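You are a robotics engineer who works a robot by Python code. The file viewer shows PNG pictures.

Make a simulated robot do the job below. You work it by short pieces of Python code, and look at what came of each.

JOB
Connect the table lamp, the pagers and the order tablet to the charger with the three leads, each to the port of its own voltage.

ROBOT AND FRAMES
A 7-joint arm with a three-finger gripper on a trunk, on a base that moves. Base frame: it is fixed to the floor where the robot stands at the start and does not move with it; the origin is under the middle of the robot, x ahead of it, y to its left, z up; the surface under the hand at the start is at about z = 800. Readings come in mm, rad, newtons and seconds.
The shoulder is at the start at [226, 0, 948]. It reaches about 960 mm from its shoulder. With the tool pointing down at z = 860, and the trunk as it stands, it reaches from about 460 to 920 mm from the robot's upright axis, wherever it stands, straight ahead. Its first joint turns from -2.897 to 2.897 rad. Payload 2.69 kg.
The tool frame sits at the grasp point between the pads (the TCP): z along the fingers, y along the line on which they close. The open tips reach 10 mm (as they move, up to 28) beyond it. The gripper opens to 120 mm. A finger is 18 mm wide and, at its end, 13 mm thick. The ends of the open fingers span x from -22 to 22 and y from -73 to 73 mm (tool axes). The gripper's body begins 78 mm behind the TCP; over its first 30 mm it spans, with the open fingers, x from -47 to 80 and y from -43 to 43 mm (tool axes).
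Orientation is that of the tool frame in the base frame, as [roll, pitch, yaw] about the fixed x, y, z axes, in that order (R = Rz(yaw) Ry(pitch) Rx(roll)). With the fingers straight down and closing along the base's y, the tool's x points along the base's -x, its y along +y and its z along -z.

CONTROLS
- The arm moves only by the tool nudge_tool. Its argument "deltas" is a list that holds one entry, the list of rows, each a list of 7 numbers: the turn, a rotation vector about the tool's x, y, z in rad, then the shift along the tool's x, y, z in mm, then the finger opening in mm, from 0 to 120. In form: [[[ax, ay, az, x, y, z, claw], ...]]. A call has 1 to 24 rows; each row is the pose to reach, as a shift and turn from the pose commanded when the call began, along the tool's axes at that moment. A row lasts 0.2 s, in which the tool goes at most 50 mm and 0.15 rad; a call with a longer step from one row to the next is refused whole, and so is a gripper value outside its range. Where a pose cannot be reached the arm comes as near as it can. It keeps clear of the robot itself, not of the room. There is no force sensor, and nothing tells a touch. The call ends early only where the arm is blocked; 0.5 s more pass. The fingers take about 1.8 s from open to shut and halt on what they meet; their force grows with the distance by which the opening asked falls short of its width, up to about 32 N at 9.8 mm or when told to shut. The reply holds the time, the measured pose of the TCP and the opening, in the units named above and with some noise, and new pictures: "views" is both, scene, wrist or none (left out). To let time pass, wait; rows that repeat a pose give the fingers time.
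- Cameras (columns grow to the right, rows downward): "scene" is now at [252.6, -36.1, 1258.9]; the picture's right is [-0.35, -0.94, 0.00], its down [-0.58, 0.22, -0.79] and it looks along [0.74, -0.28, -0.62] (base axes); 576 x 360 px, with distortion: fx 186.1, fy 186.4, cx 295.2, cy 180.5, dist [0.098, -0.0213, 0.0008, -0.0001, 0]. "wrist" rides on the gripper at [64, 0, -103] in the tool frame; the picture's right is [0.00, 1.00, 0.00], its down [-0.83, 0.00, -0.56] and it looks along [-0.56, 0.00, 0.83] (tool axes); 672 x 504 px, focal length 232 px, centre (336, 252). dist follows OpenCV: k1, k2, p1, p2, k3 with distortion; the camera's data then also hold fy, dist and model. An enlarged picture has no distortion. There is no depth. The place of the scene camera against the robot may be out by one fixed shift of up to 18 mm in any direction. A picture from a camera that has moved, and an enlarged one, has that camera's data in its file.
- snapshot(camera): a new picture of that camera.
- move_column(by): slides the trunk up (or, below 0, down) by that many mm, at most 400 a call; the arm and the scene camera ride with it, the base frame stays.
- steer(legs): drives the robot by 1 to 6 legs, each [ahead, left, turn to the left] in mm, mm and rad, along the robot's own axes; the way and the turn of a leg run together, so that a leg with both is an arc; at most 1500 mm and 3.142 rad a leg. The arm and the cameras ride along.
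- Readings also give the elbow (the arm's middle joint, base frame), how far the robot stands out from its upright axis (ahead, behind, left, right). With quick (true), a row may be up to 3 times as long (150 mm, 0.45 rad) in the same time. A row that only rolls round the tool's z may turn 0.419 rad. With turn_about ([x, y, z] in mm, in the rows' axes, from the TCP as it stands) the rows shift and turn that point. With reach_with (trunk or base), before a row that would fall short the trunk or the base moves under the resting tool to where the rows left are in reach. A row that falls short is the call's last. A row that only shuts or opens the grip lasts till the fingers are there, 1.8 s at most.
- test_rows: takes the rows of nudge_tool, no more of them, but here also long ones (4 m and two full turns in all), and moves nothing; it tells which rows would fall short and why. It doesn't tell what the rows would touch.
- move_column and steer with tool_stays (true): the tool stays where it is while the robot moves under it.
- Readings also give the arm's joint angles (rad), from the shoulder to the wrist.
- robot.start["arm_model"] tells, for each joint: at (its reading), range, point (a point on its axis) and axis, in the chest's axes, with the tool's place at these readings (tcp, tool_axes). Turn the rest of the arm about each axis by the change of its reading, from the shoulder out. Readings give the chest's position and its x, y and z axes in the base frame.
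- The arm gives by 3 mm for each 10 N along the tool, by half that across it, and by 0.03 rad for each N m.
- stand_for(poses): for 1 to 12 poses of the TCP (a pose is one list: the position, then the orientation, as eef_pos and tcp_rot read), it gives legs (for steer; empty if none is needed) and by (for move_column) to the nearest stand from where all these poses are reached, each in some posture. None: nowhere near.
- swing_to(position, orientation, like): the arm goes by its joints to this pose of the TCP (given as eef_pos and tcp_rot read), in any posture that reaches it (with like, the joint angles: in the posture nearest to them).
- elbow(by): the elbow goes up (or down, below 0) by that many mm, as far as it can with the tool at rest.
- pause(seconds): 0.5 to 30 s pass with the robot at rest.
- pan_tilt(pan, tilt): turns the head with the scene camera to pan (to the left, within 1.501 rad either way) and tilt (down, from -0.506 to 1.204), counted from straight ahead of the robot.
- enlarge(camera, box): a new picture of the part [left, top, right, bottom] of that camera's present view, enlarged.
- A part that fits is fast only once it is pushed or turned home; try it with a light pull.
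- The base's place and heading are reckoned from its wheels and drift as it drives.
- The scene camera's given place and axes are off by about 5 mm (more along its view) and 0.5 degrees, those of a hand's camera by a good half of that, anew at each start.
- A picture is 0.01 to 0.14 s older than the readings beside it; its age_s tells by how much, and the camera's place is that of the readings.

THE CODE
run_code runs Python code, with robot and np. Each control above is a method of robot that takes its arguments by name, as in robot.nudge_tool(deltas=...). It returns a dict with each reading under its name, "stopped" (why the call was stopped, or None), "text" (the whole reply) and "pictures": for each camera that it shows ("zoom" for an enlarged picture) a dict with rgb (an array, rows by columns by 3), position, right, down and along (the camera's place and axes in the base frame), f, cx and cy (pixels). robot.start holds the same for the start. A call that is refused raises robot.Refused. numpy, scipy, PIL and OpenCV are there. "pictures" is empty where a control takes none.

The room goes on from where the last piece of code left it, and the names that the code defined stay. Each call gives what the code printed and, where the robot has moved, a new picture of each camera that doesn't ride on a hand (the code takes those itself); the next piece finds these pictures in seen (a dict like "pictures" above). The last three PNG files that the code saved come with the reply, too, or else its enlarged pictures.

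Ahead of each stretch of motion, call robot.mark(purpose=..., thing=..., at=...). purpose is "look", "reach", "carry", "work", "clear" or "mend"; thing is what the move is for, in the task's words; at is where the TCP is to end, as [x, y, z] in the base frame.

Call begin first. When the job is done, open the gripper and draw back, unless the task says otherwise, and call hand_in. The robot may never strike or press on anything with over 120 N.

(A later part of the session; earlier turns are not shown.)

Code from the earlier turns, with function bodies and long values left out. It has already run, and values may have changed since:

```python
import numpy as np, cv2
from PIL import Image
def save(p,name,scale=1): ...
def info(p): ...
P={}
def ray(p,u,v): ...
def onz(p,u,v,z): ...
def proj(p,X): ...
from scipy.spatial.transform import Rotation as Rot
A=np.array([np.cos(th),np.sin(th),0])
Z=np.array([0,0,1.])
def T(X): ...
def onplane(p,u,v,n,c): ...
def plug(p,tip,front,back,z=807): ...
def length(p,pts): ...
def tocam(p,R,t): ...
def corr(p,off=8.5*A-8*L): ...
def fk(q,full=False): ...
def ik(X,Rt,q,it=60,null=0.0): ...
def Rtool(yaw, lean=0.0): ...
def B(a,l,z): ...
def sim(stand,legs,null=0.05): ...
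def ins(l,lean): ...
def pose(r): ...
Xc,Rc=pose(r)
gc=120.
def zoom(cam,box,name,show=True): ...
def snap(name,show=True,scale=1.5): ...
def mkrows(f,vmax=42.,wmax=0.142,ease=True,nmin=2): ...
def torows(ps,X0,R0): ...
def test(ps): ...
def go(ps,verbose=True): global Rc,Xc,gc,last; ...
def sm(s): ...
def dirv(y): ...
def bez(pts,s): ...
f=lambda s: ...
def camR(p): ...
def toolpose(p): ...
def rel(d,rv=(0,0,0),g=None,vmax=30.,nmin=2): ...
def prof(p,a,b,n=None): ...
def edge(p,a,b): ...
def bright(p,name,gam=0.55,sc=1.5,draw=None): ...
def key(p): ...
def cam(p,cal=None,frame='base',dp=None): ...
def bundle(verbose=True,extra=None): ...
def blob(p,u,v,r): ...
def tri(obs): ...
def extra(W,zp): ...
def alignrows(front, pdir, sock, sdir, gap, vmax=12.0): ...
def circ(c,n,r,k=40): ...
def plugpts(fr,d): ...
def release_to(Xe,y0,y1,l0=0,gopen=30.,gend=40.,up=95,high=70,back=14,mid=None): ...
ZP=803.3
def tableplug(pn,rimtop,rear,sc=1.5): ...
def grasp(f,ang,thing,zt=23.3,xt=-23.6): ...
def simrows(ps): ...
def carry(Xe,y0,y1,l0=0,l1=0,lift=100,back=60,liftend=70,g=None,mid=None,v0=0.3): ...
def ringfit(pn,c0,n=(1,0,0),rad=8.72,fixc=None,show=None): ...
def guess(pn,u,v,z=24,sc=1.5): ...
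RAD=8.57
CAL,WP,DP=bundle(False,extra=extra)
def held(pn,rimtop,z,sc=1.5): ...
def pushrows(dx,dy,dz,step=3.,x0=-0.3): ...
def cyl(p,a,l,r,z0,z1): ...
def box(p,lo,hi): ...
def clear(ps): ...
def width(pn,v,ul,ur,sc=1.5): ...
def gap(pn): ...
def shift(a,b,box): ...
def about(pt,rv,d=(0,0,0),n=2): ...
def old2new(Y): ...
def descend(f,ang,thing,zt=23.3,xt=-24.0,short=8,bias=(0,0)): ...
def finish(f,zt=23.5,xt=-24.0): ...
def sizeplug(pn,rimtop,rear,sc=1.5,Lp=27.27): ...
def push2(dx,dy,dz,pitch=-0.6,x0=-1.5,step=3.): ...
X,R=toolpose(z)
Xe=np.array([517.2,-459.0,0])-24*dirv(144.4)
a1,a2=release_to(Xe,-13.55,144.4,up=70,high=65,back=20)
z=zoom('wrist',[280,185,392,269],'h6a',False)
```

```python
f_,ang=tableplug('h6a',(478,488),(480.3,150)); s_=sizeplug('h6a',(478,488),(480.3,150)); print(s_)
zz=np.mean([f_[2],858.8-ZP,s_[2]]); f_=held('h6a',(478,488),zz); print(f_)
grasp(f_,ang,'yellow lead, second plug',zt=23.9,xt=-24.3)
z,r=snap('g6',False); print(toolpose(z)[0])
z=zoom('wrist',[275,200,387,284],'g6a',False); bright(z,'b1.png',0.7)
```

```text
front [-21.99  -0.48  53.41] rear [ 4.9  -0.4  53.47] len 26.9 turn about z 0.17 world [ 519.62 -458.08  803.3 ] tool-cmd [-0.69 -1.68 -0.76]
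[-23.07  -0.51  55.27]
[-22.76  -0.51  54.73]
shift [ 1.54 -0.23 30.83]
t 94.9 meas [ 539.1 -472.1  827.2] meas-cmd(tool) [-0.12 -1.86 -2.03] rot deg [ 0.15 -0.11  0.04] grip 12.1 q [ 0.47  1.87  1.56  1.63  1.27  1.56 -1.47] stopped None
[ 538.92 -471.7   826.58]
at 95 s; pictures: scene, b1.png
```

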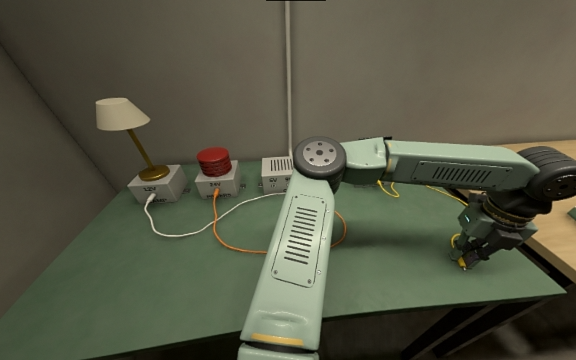

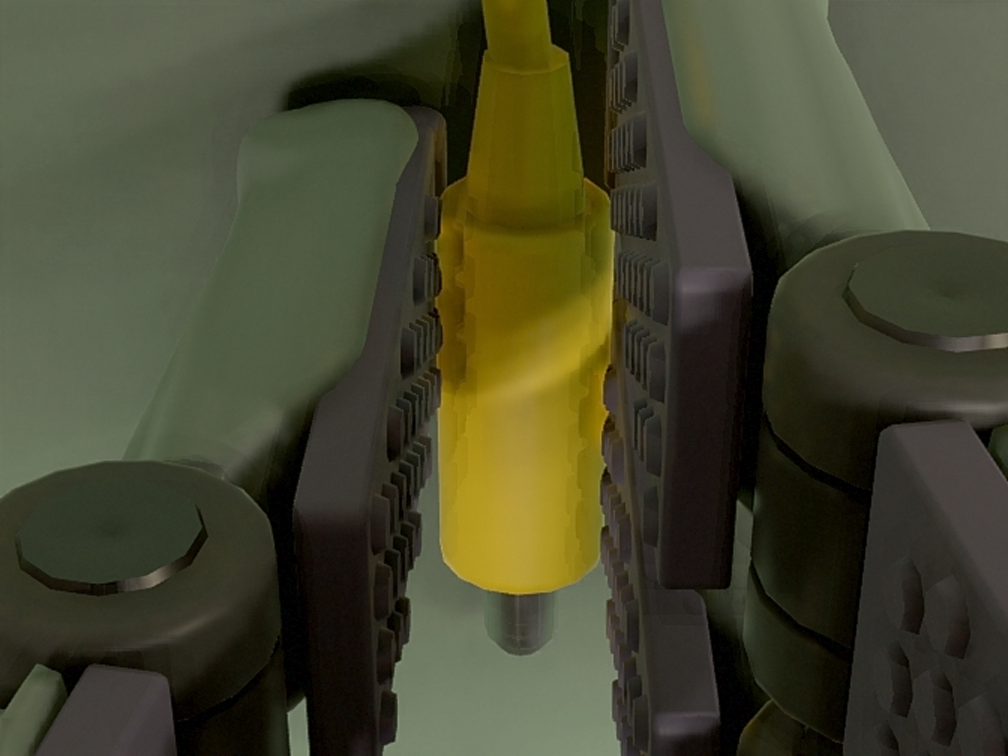

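```python
Xe=B(926.5-24.4-31,70.8,860.6)
ps=carry(Xe,144.2,-13.5,lift=125,liftend=60,back=85); print(len(ps),test(ps+[(Xe+38*A,ps[-1][1],0)]),clear(ps),clear([(Xe+33*A,ps[-1][1],0)])); print(np.array([T(p[0]) for p in ps]).round(0)[::2])
robot.mark(purpose='carry',thing='yellow lead to the charger 9V port',at=[float(v) for v in Xe+31*A])
go(ps)
z,r=snap('p25'); X,R=toolpose(z); print(T(X),'pitch',np.degrees(R[:,2]@A).round(2))
z=zoom('wrist',[275,230,387,314],'p25a',False)
q=cam(z);S0=q['R'].T@(WP['s9']-q['X']);print('expected',S0)
bright(z,'b1.png',0.7)
S=ringfit('p25a',S0,rad=RAD,show='b1.png');print(T(q['X']+q['R']@S), q['R'].T@dirv(-13.55)*57.3)
```

```text
21 every row is in reach {'stack': np.float64(159.0), 'shade': np.float64(336.0), 'pagerbox': np.float64(148.0), 'charger': np.float64(56.0), 'tablet': np.float64(200.0), 'lampbox': np.float64(332.0)} {'stack': np.float64(151.0), 'shade': np.float64(331.0), 'pagerbox': np.float64(148.0), 'charger': np.float64(56.0), 'tablet': np.float64(209.0), 'lampbox': np.float64(332.0)}
[[ 639. -324.  844.]
 [ 650. -296.  877.]
 [ 666. -255.  895.]
 [ 686. -208.  906.]
 [ 709. -158.  911.]
 [ 733. -107.  912.]
 [ 759.  -57.  909.]
 [ 787.  -10.  902.]
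 [ 817.   32.  891.]
 [ 849.   63.  875.]
 [ 871.   71.  861.]]
t 99.6 meas [ 860.4 -144.3  861.1] meas-cmd(tool) [ 1.53 -0.37 -0.5 ] rot deg [-0.03  0.17 -0.17] grip 12.1 q [-0.51  1.8   1.38  1.73  1.31  1.72  2.12] stopped None
[867.27  70.87 860.58] pitch -0.19
expected [-58.83  -0.89  22.37]
p25a centre [-59.37  -0.37  23.67] n 84 rms 0.058
[926.56  71.65 836.71] [-57.3   -0.55  -0.19]
at 100 s; pictures: scene, p25.png, b1.png
```

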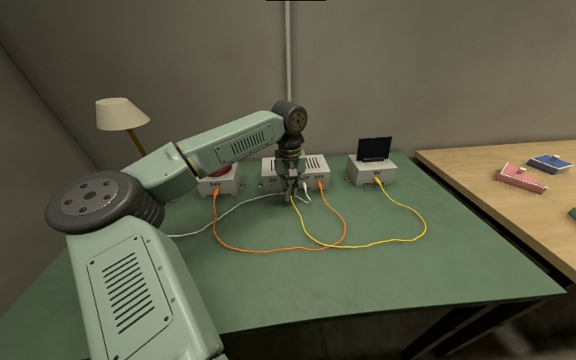

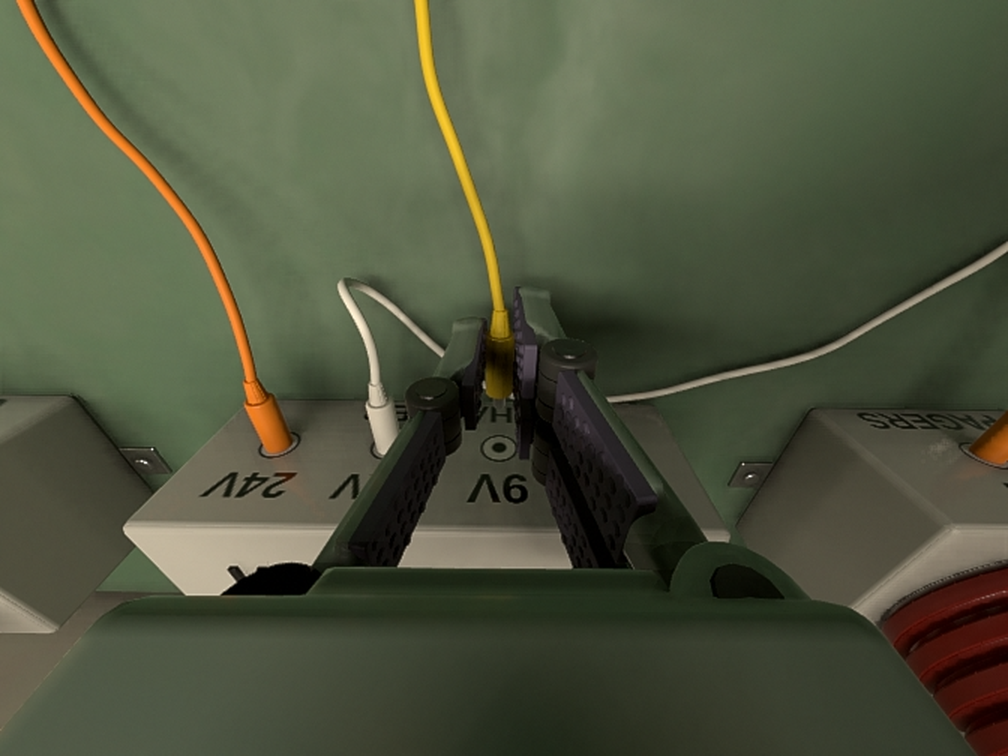

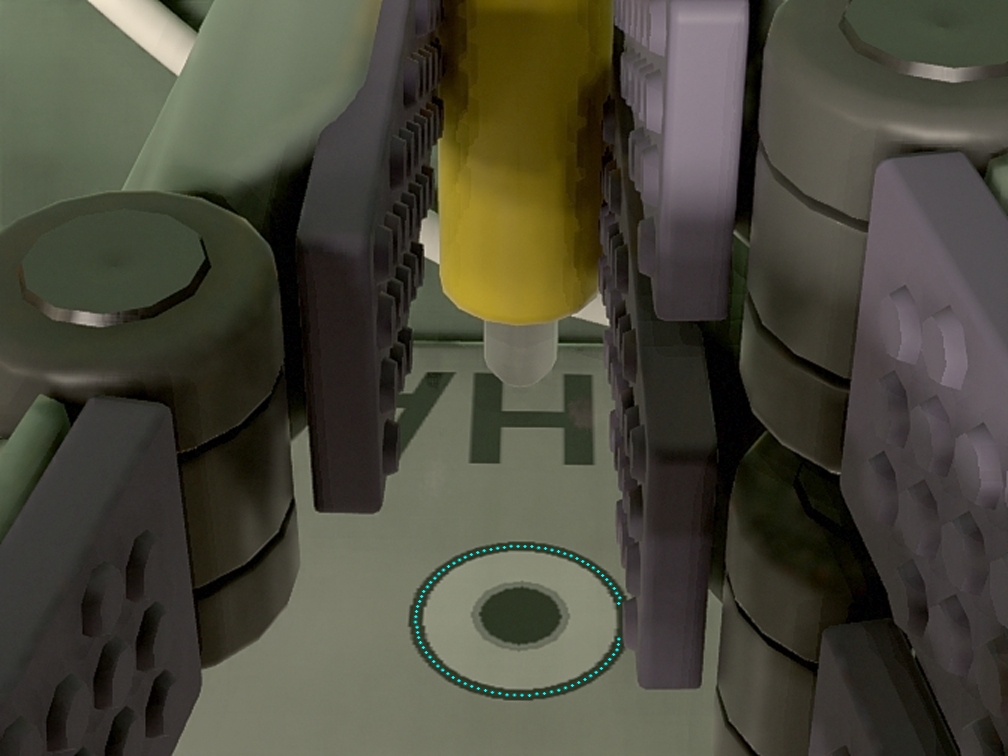

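```python
PF=held('p25a',(520.5,324.5),23.7); print(PF)
ps=alignrows(PF,[-27.6,-0.2,0],[-59.3,-0.37,23.4],[-57.3,-0.45,0.],13.3)
go(ps)
z,r=snap('p26',False); X,R=toolpose(z); print(T(X),'pitch',np.degrees(R[:,2]@A).round(2))
z=zoom('wrist',[275,225,387,309],'p26a',False)
S=ringfit('p26a',[-36.7,-0.3,23.7],rad=RAD,show='b1.png'); q=cam(z);print(T(q['X']+q['R']@S))
```

```text
[-24.41  -0.22  23.7 ]
shift [-21.59  -0.04  -0.3 ] turn [0.   0.   0.03]
t 101.0 meas [ 881.9 -148.   862.1] meas-cmd(tool) [ 1.36  1.09 -1.2 ] rot deg [ 0.09 -0.23 -0.21] grip 12.1 q [-0.47  1.8   1.4   1.65  1.33  1.72  2.17] stopped None
[890.19  71.84 861.21] pitch 0.19
p26a centre [-35.57  -1.02  23.61] n 48 rms 0.051
[925.85  71.47 837.71]
at 101 s; pictures: scene, b1.png
```

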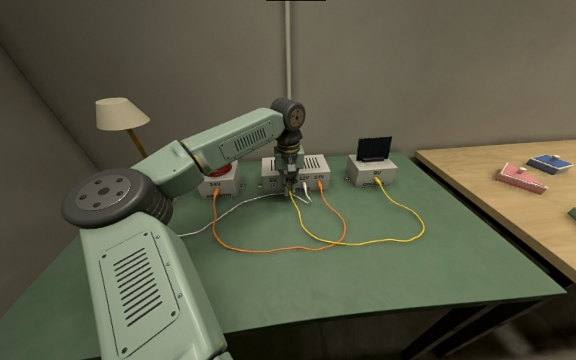

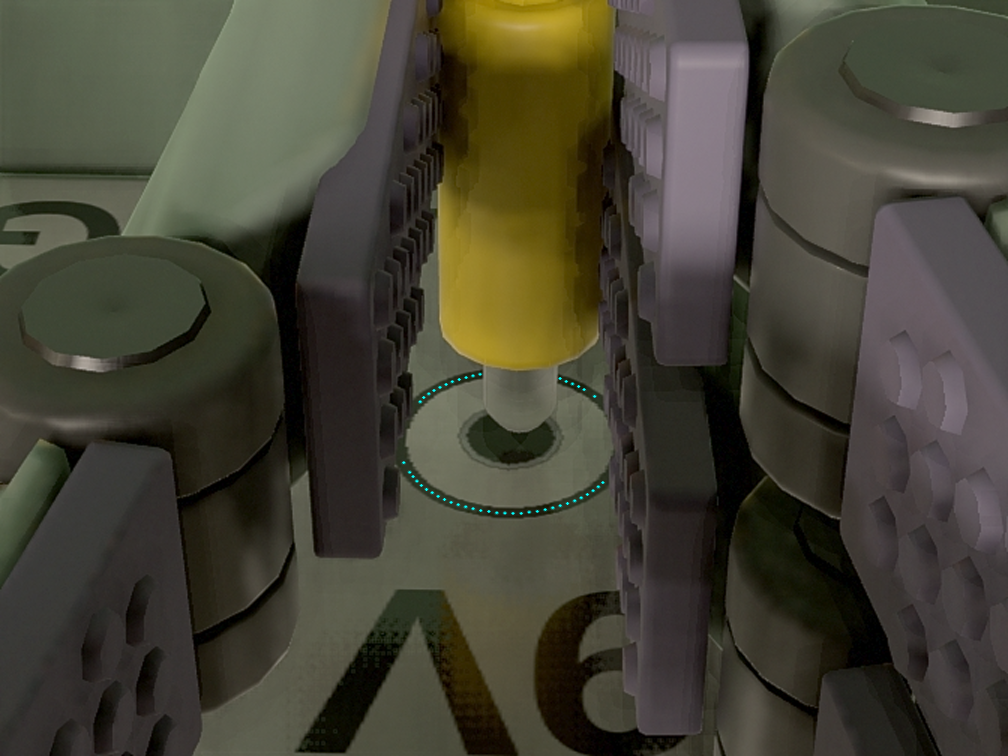

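```python
robot.mark(purpose='work',thing='yellow plug into the charger 9V port',at=[float(v) for v in Xc+Rc@np.array([-11.2,-.7,-.1])])
go(push2(-17.0,-0.7,-0.1,pitch=-0.4,x0=-0.6))
z,r=snap('p27',False); X,R=toolpose(z); print(T(X),'pitch',np.degrees(R[:,2]@A).round(2))
z=zoom('wrist',[275,226,387,310],'p27a',False); bright(z,'b1.png',0.7); print(gap('p27a'))
```

```text
t 102.6 meas [ 892.3 -151.4  861.1] meas-cmd(tool) [ 7.28  0.91 -0.32] rot deg [-0.09  1.09 -0.09] grip 12.1 q [-0.44  1.8   1.41  1.58  1.33  1.73  2.2 ] stopped None
[902.45  71.   862.28] pitch -0.65
(np.float64(235.5), np.float64(257.6), np.float64(22.1))
at 103 s; pictures: scene, b1.png
```

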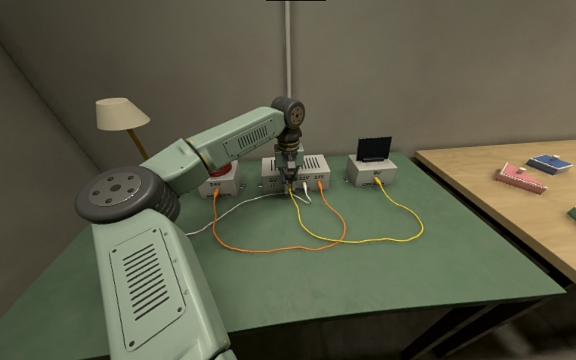

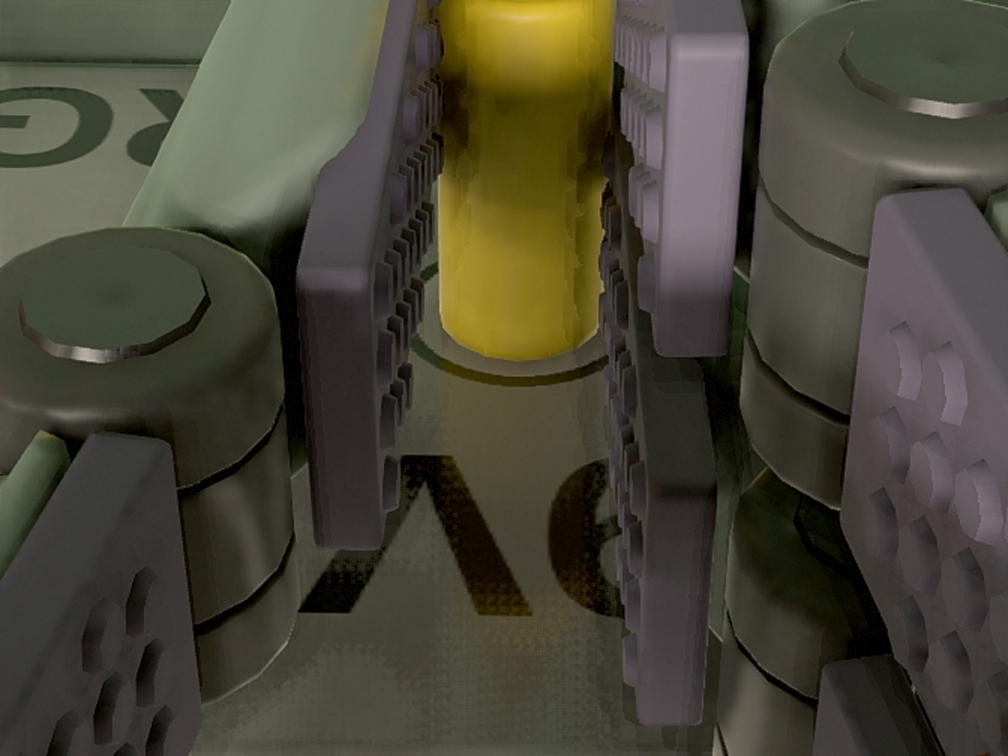

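```python
print(edge(P['p27a'],(347,237),(347,245)))
go(about([-24,0,24],[0,0.3,0],[7.6,0,0],n=3))
z,r=snap('p28',False); X,R=toolpose(z); print(T(X),'pitch',np.degrees(R[:,2]@A).round(2))
z=zoom('wrist',[275,226,387,310],'p28a',False); bright(z,'b1.png',0.7); print(gap('p28a'),edge(P['p28a'],(347,237),(347,245)))
```

```text
[347.  239.4]
t 103.6 meas [ 892.  -151.3  860.7] meas-cmd(tool) [0.12 0.94 0.21] rot deg [-0.03 -0.24 -0.21] grip 12.1 q [-0.45  1.8   1.41  1.6   1.34  1.72  2.19] stopped None
[902.38  70.42 861.22] pitch 0.29
(np.float64(240.7), np.float64(259.1), np.float64(18.5)) [347.  239.6]
at 104 s; pictures: scene, b1.png
```

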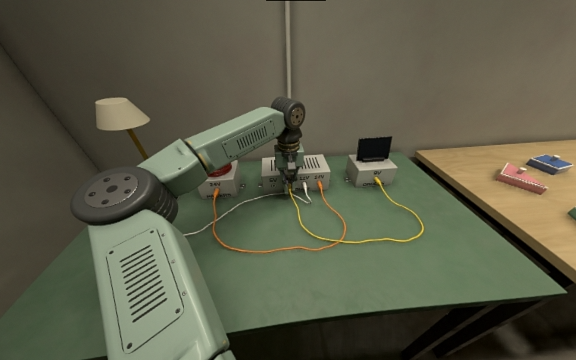

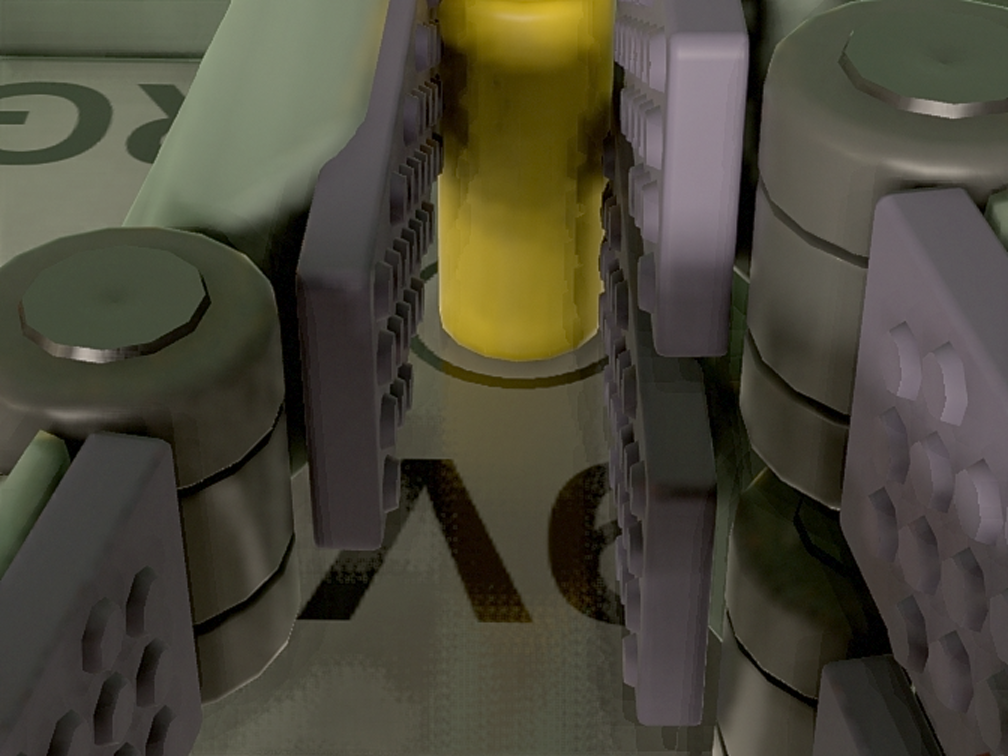

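```python
Xs=Xc.copy();R0=Rc.copy(); X1=Xs+R0@np.array([7.,0,-20]); Xe=B(715,110,985)
a1=[(Xs,R0,30.),(Xs+R0@np.array([3.,0,-6]),R0,30.),(X1,R0,30.)]
a2=mkrows(lambda s:(bez([X1,X1+Z*60-A*40,Xe],s),R0,30+90*sm((s-0.2)/0.8)),vmax=30)
print(test(a1+a2),clear(a2))
robot.mark(purpose='clear',thing='yellow plug in the charger 9V port',at=[float(v) for v in Xe])
go(a1+a2)
z,r=snap('e1')
```

```text
every row is in reach {'stack': np.float64(157.0), 'shade': np.float64(330.0), 'pagerbox': np.float64(164.0), 'charger': np.float64(88.0), 'tablet': np.float64(212.0), 'lampbox': np.float64(339.0)}
t 106.8 meas [719.9 -68.4 985. ] meas-cmd(tool) [ 0.22 -0.33 -0.  ] rot deg [-0.09 -0.24  0.02] grip 119.8 q [-0.81  1.93  0.98  2.05  0.96  1.87  1.94] stopped None
at 107 s; pictures: scene, e1.png
```

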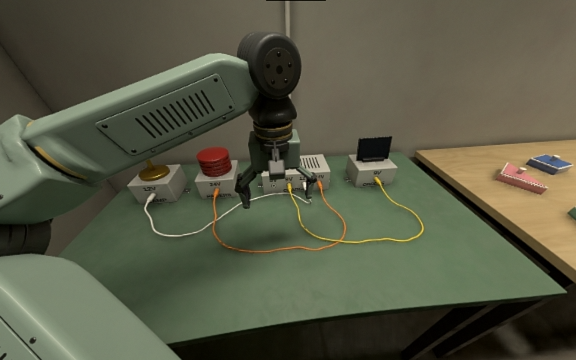

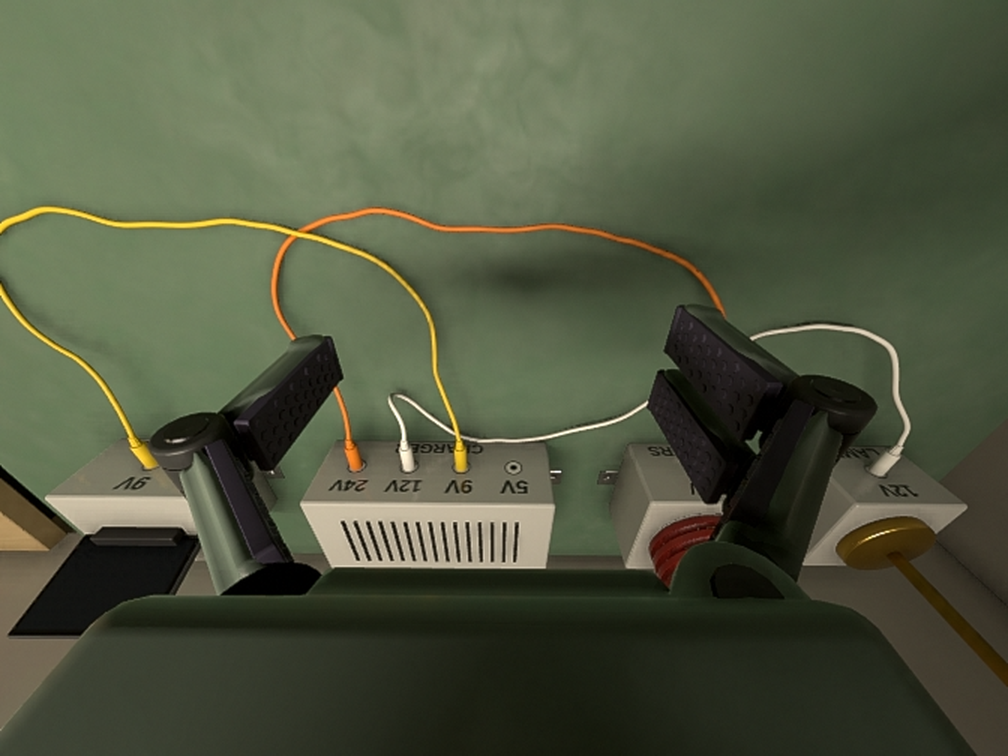

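```python
za=zoom('wrist',[220,265,332,349],'e1a',False); zb=zoom('wrist',[545,270,657,354],'e1b',False); zc=zoom('wrist',[40,265,152,349],'e1c',False)
bright(za,'b1.png',0.7)
Image.fromarray(np.hstack([zc['rgb'],zb['rgb']])).save('b2.png')
s1_=zoom('scene',[130,160,240,228],'e1s',False); s2_=zoom('scene',[335,145,431,205],'e1t',False)
Image.fromarray(np.hstack([s1_['rgb'],s2_['rgb']])).save('b3.png')
```

```text
at 107 s; pictures: b1.png, b2.png, b3.png
```

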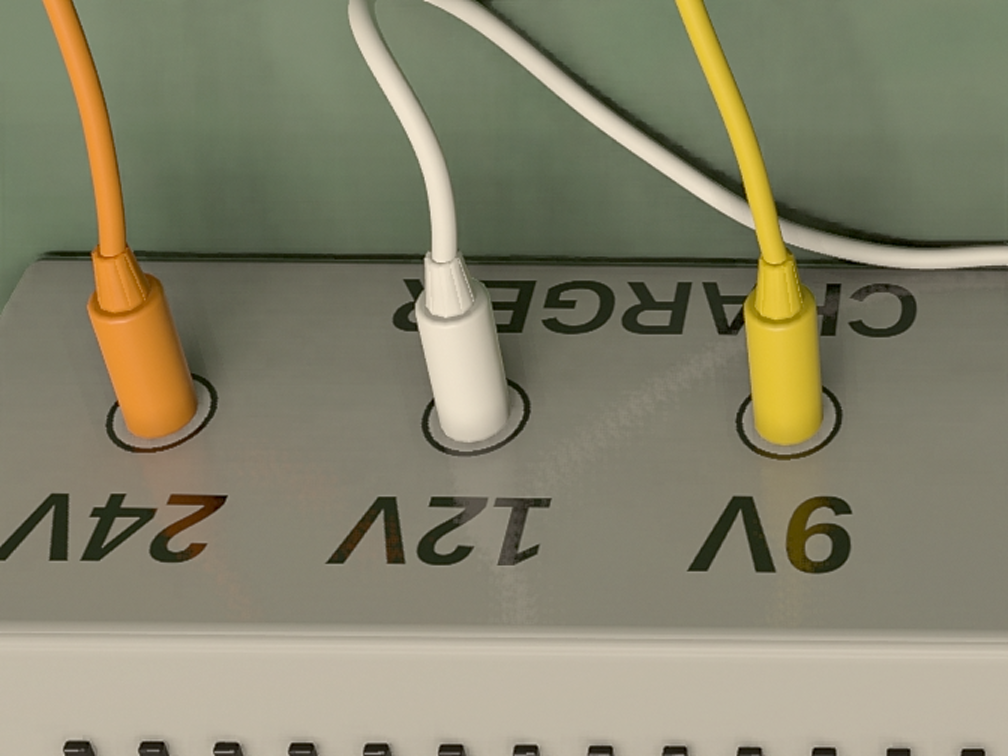

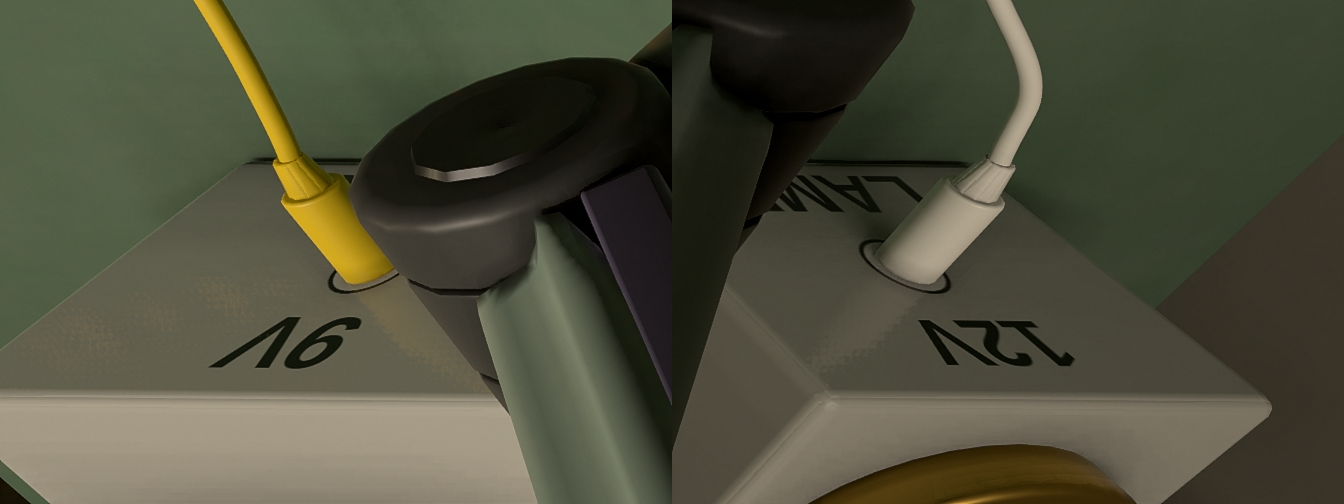

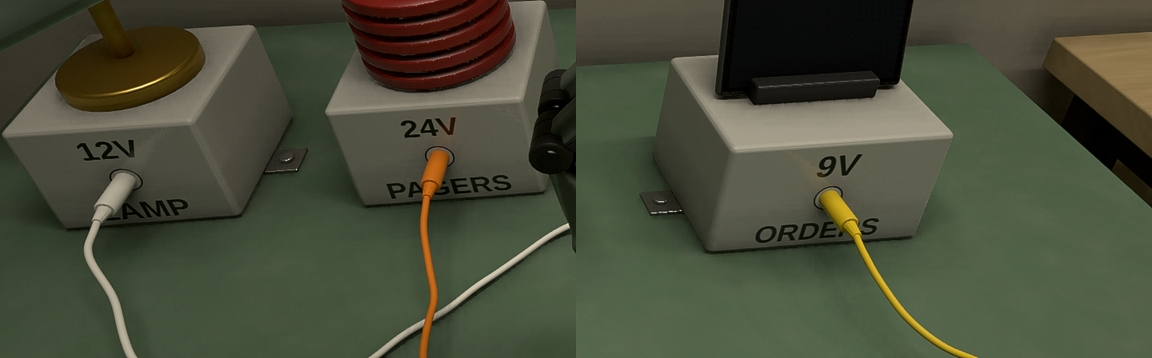

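Request:
hand_in()

```text
Handed in.
```

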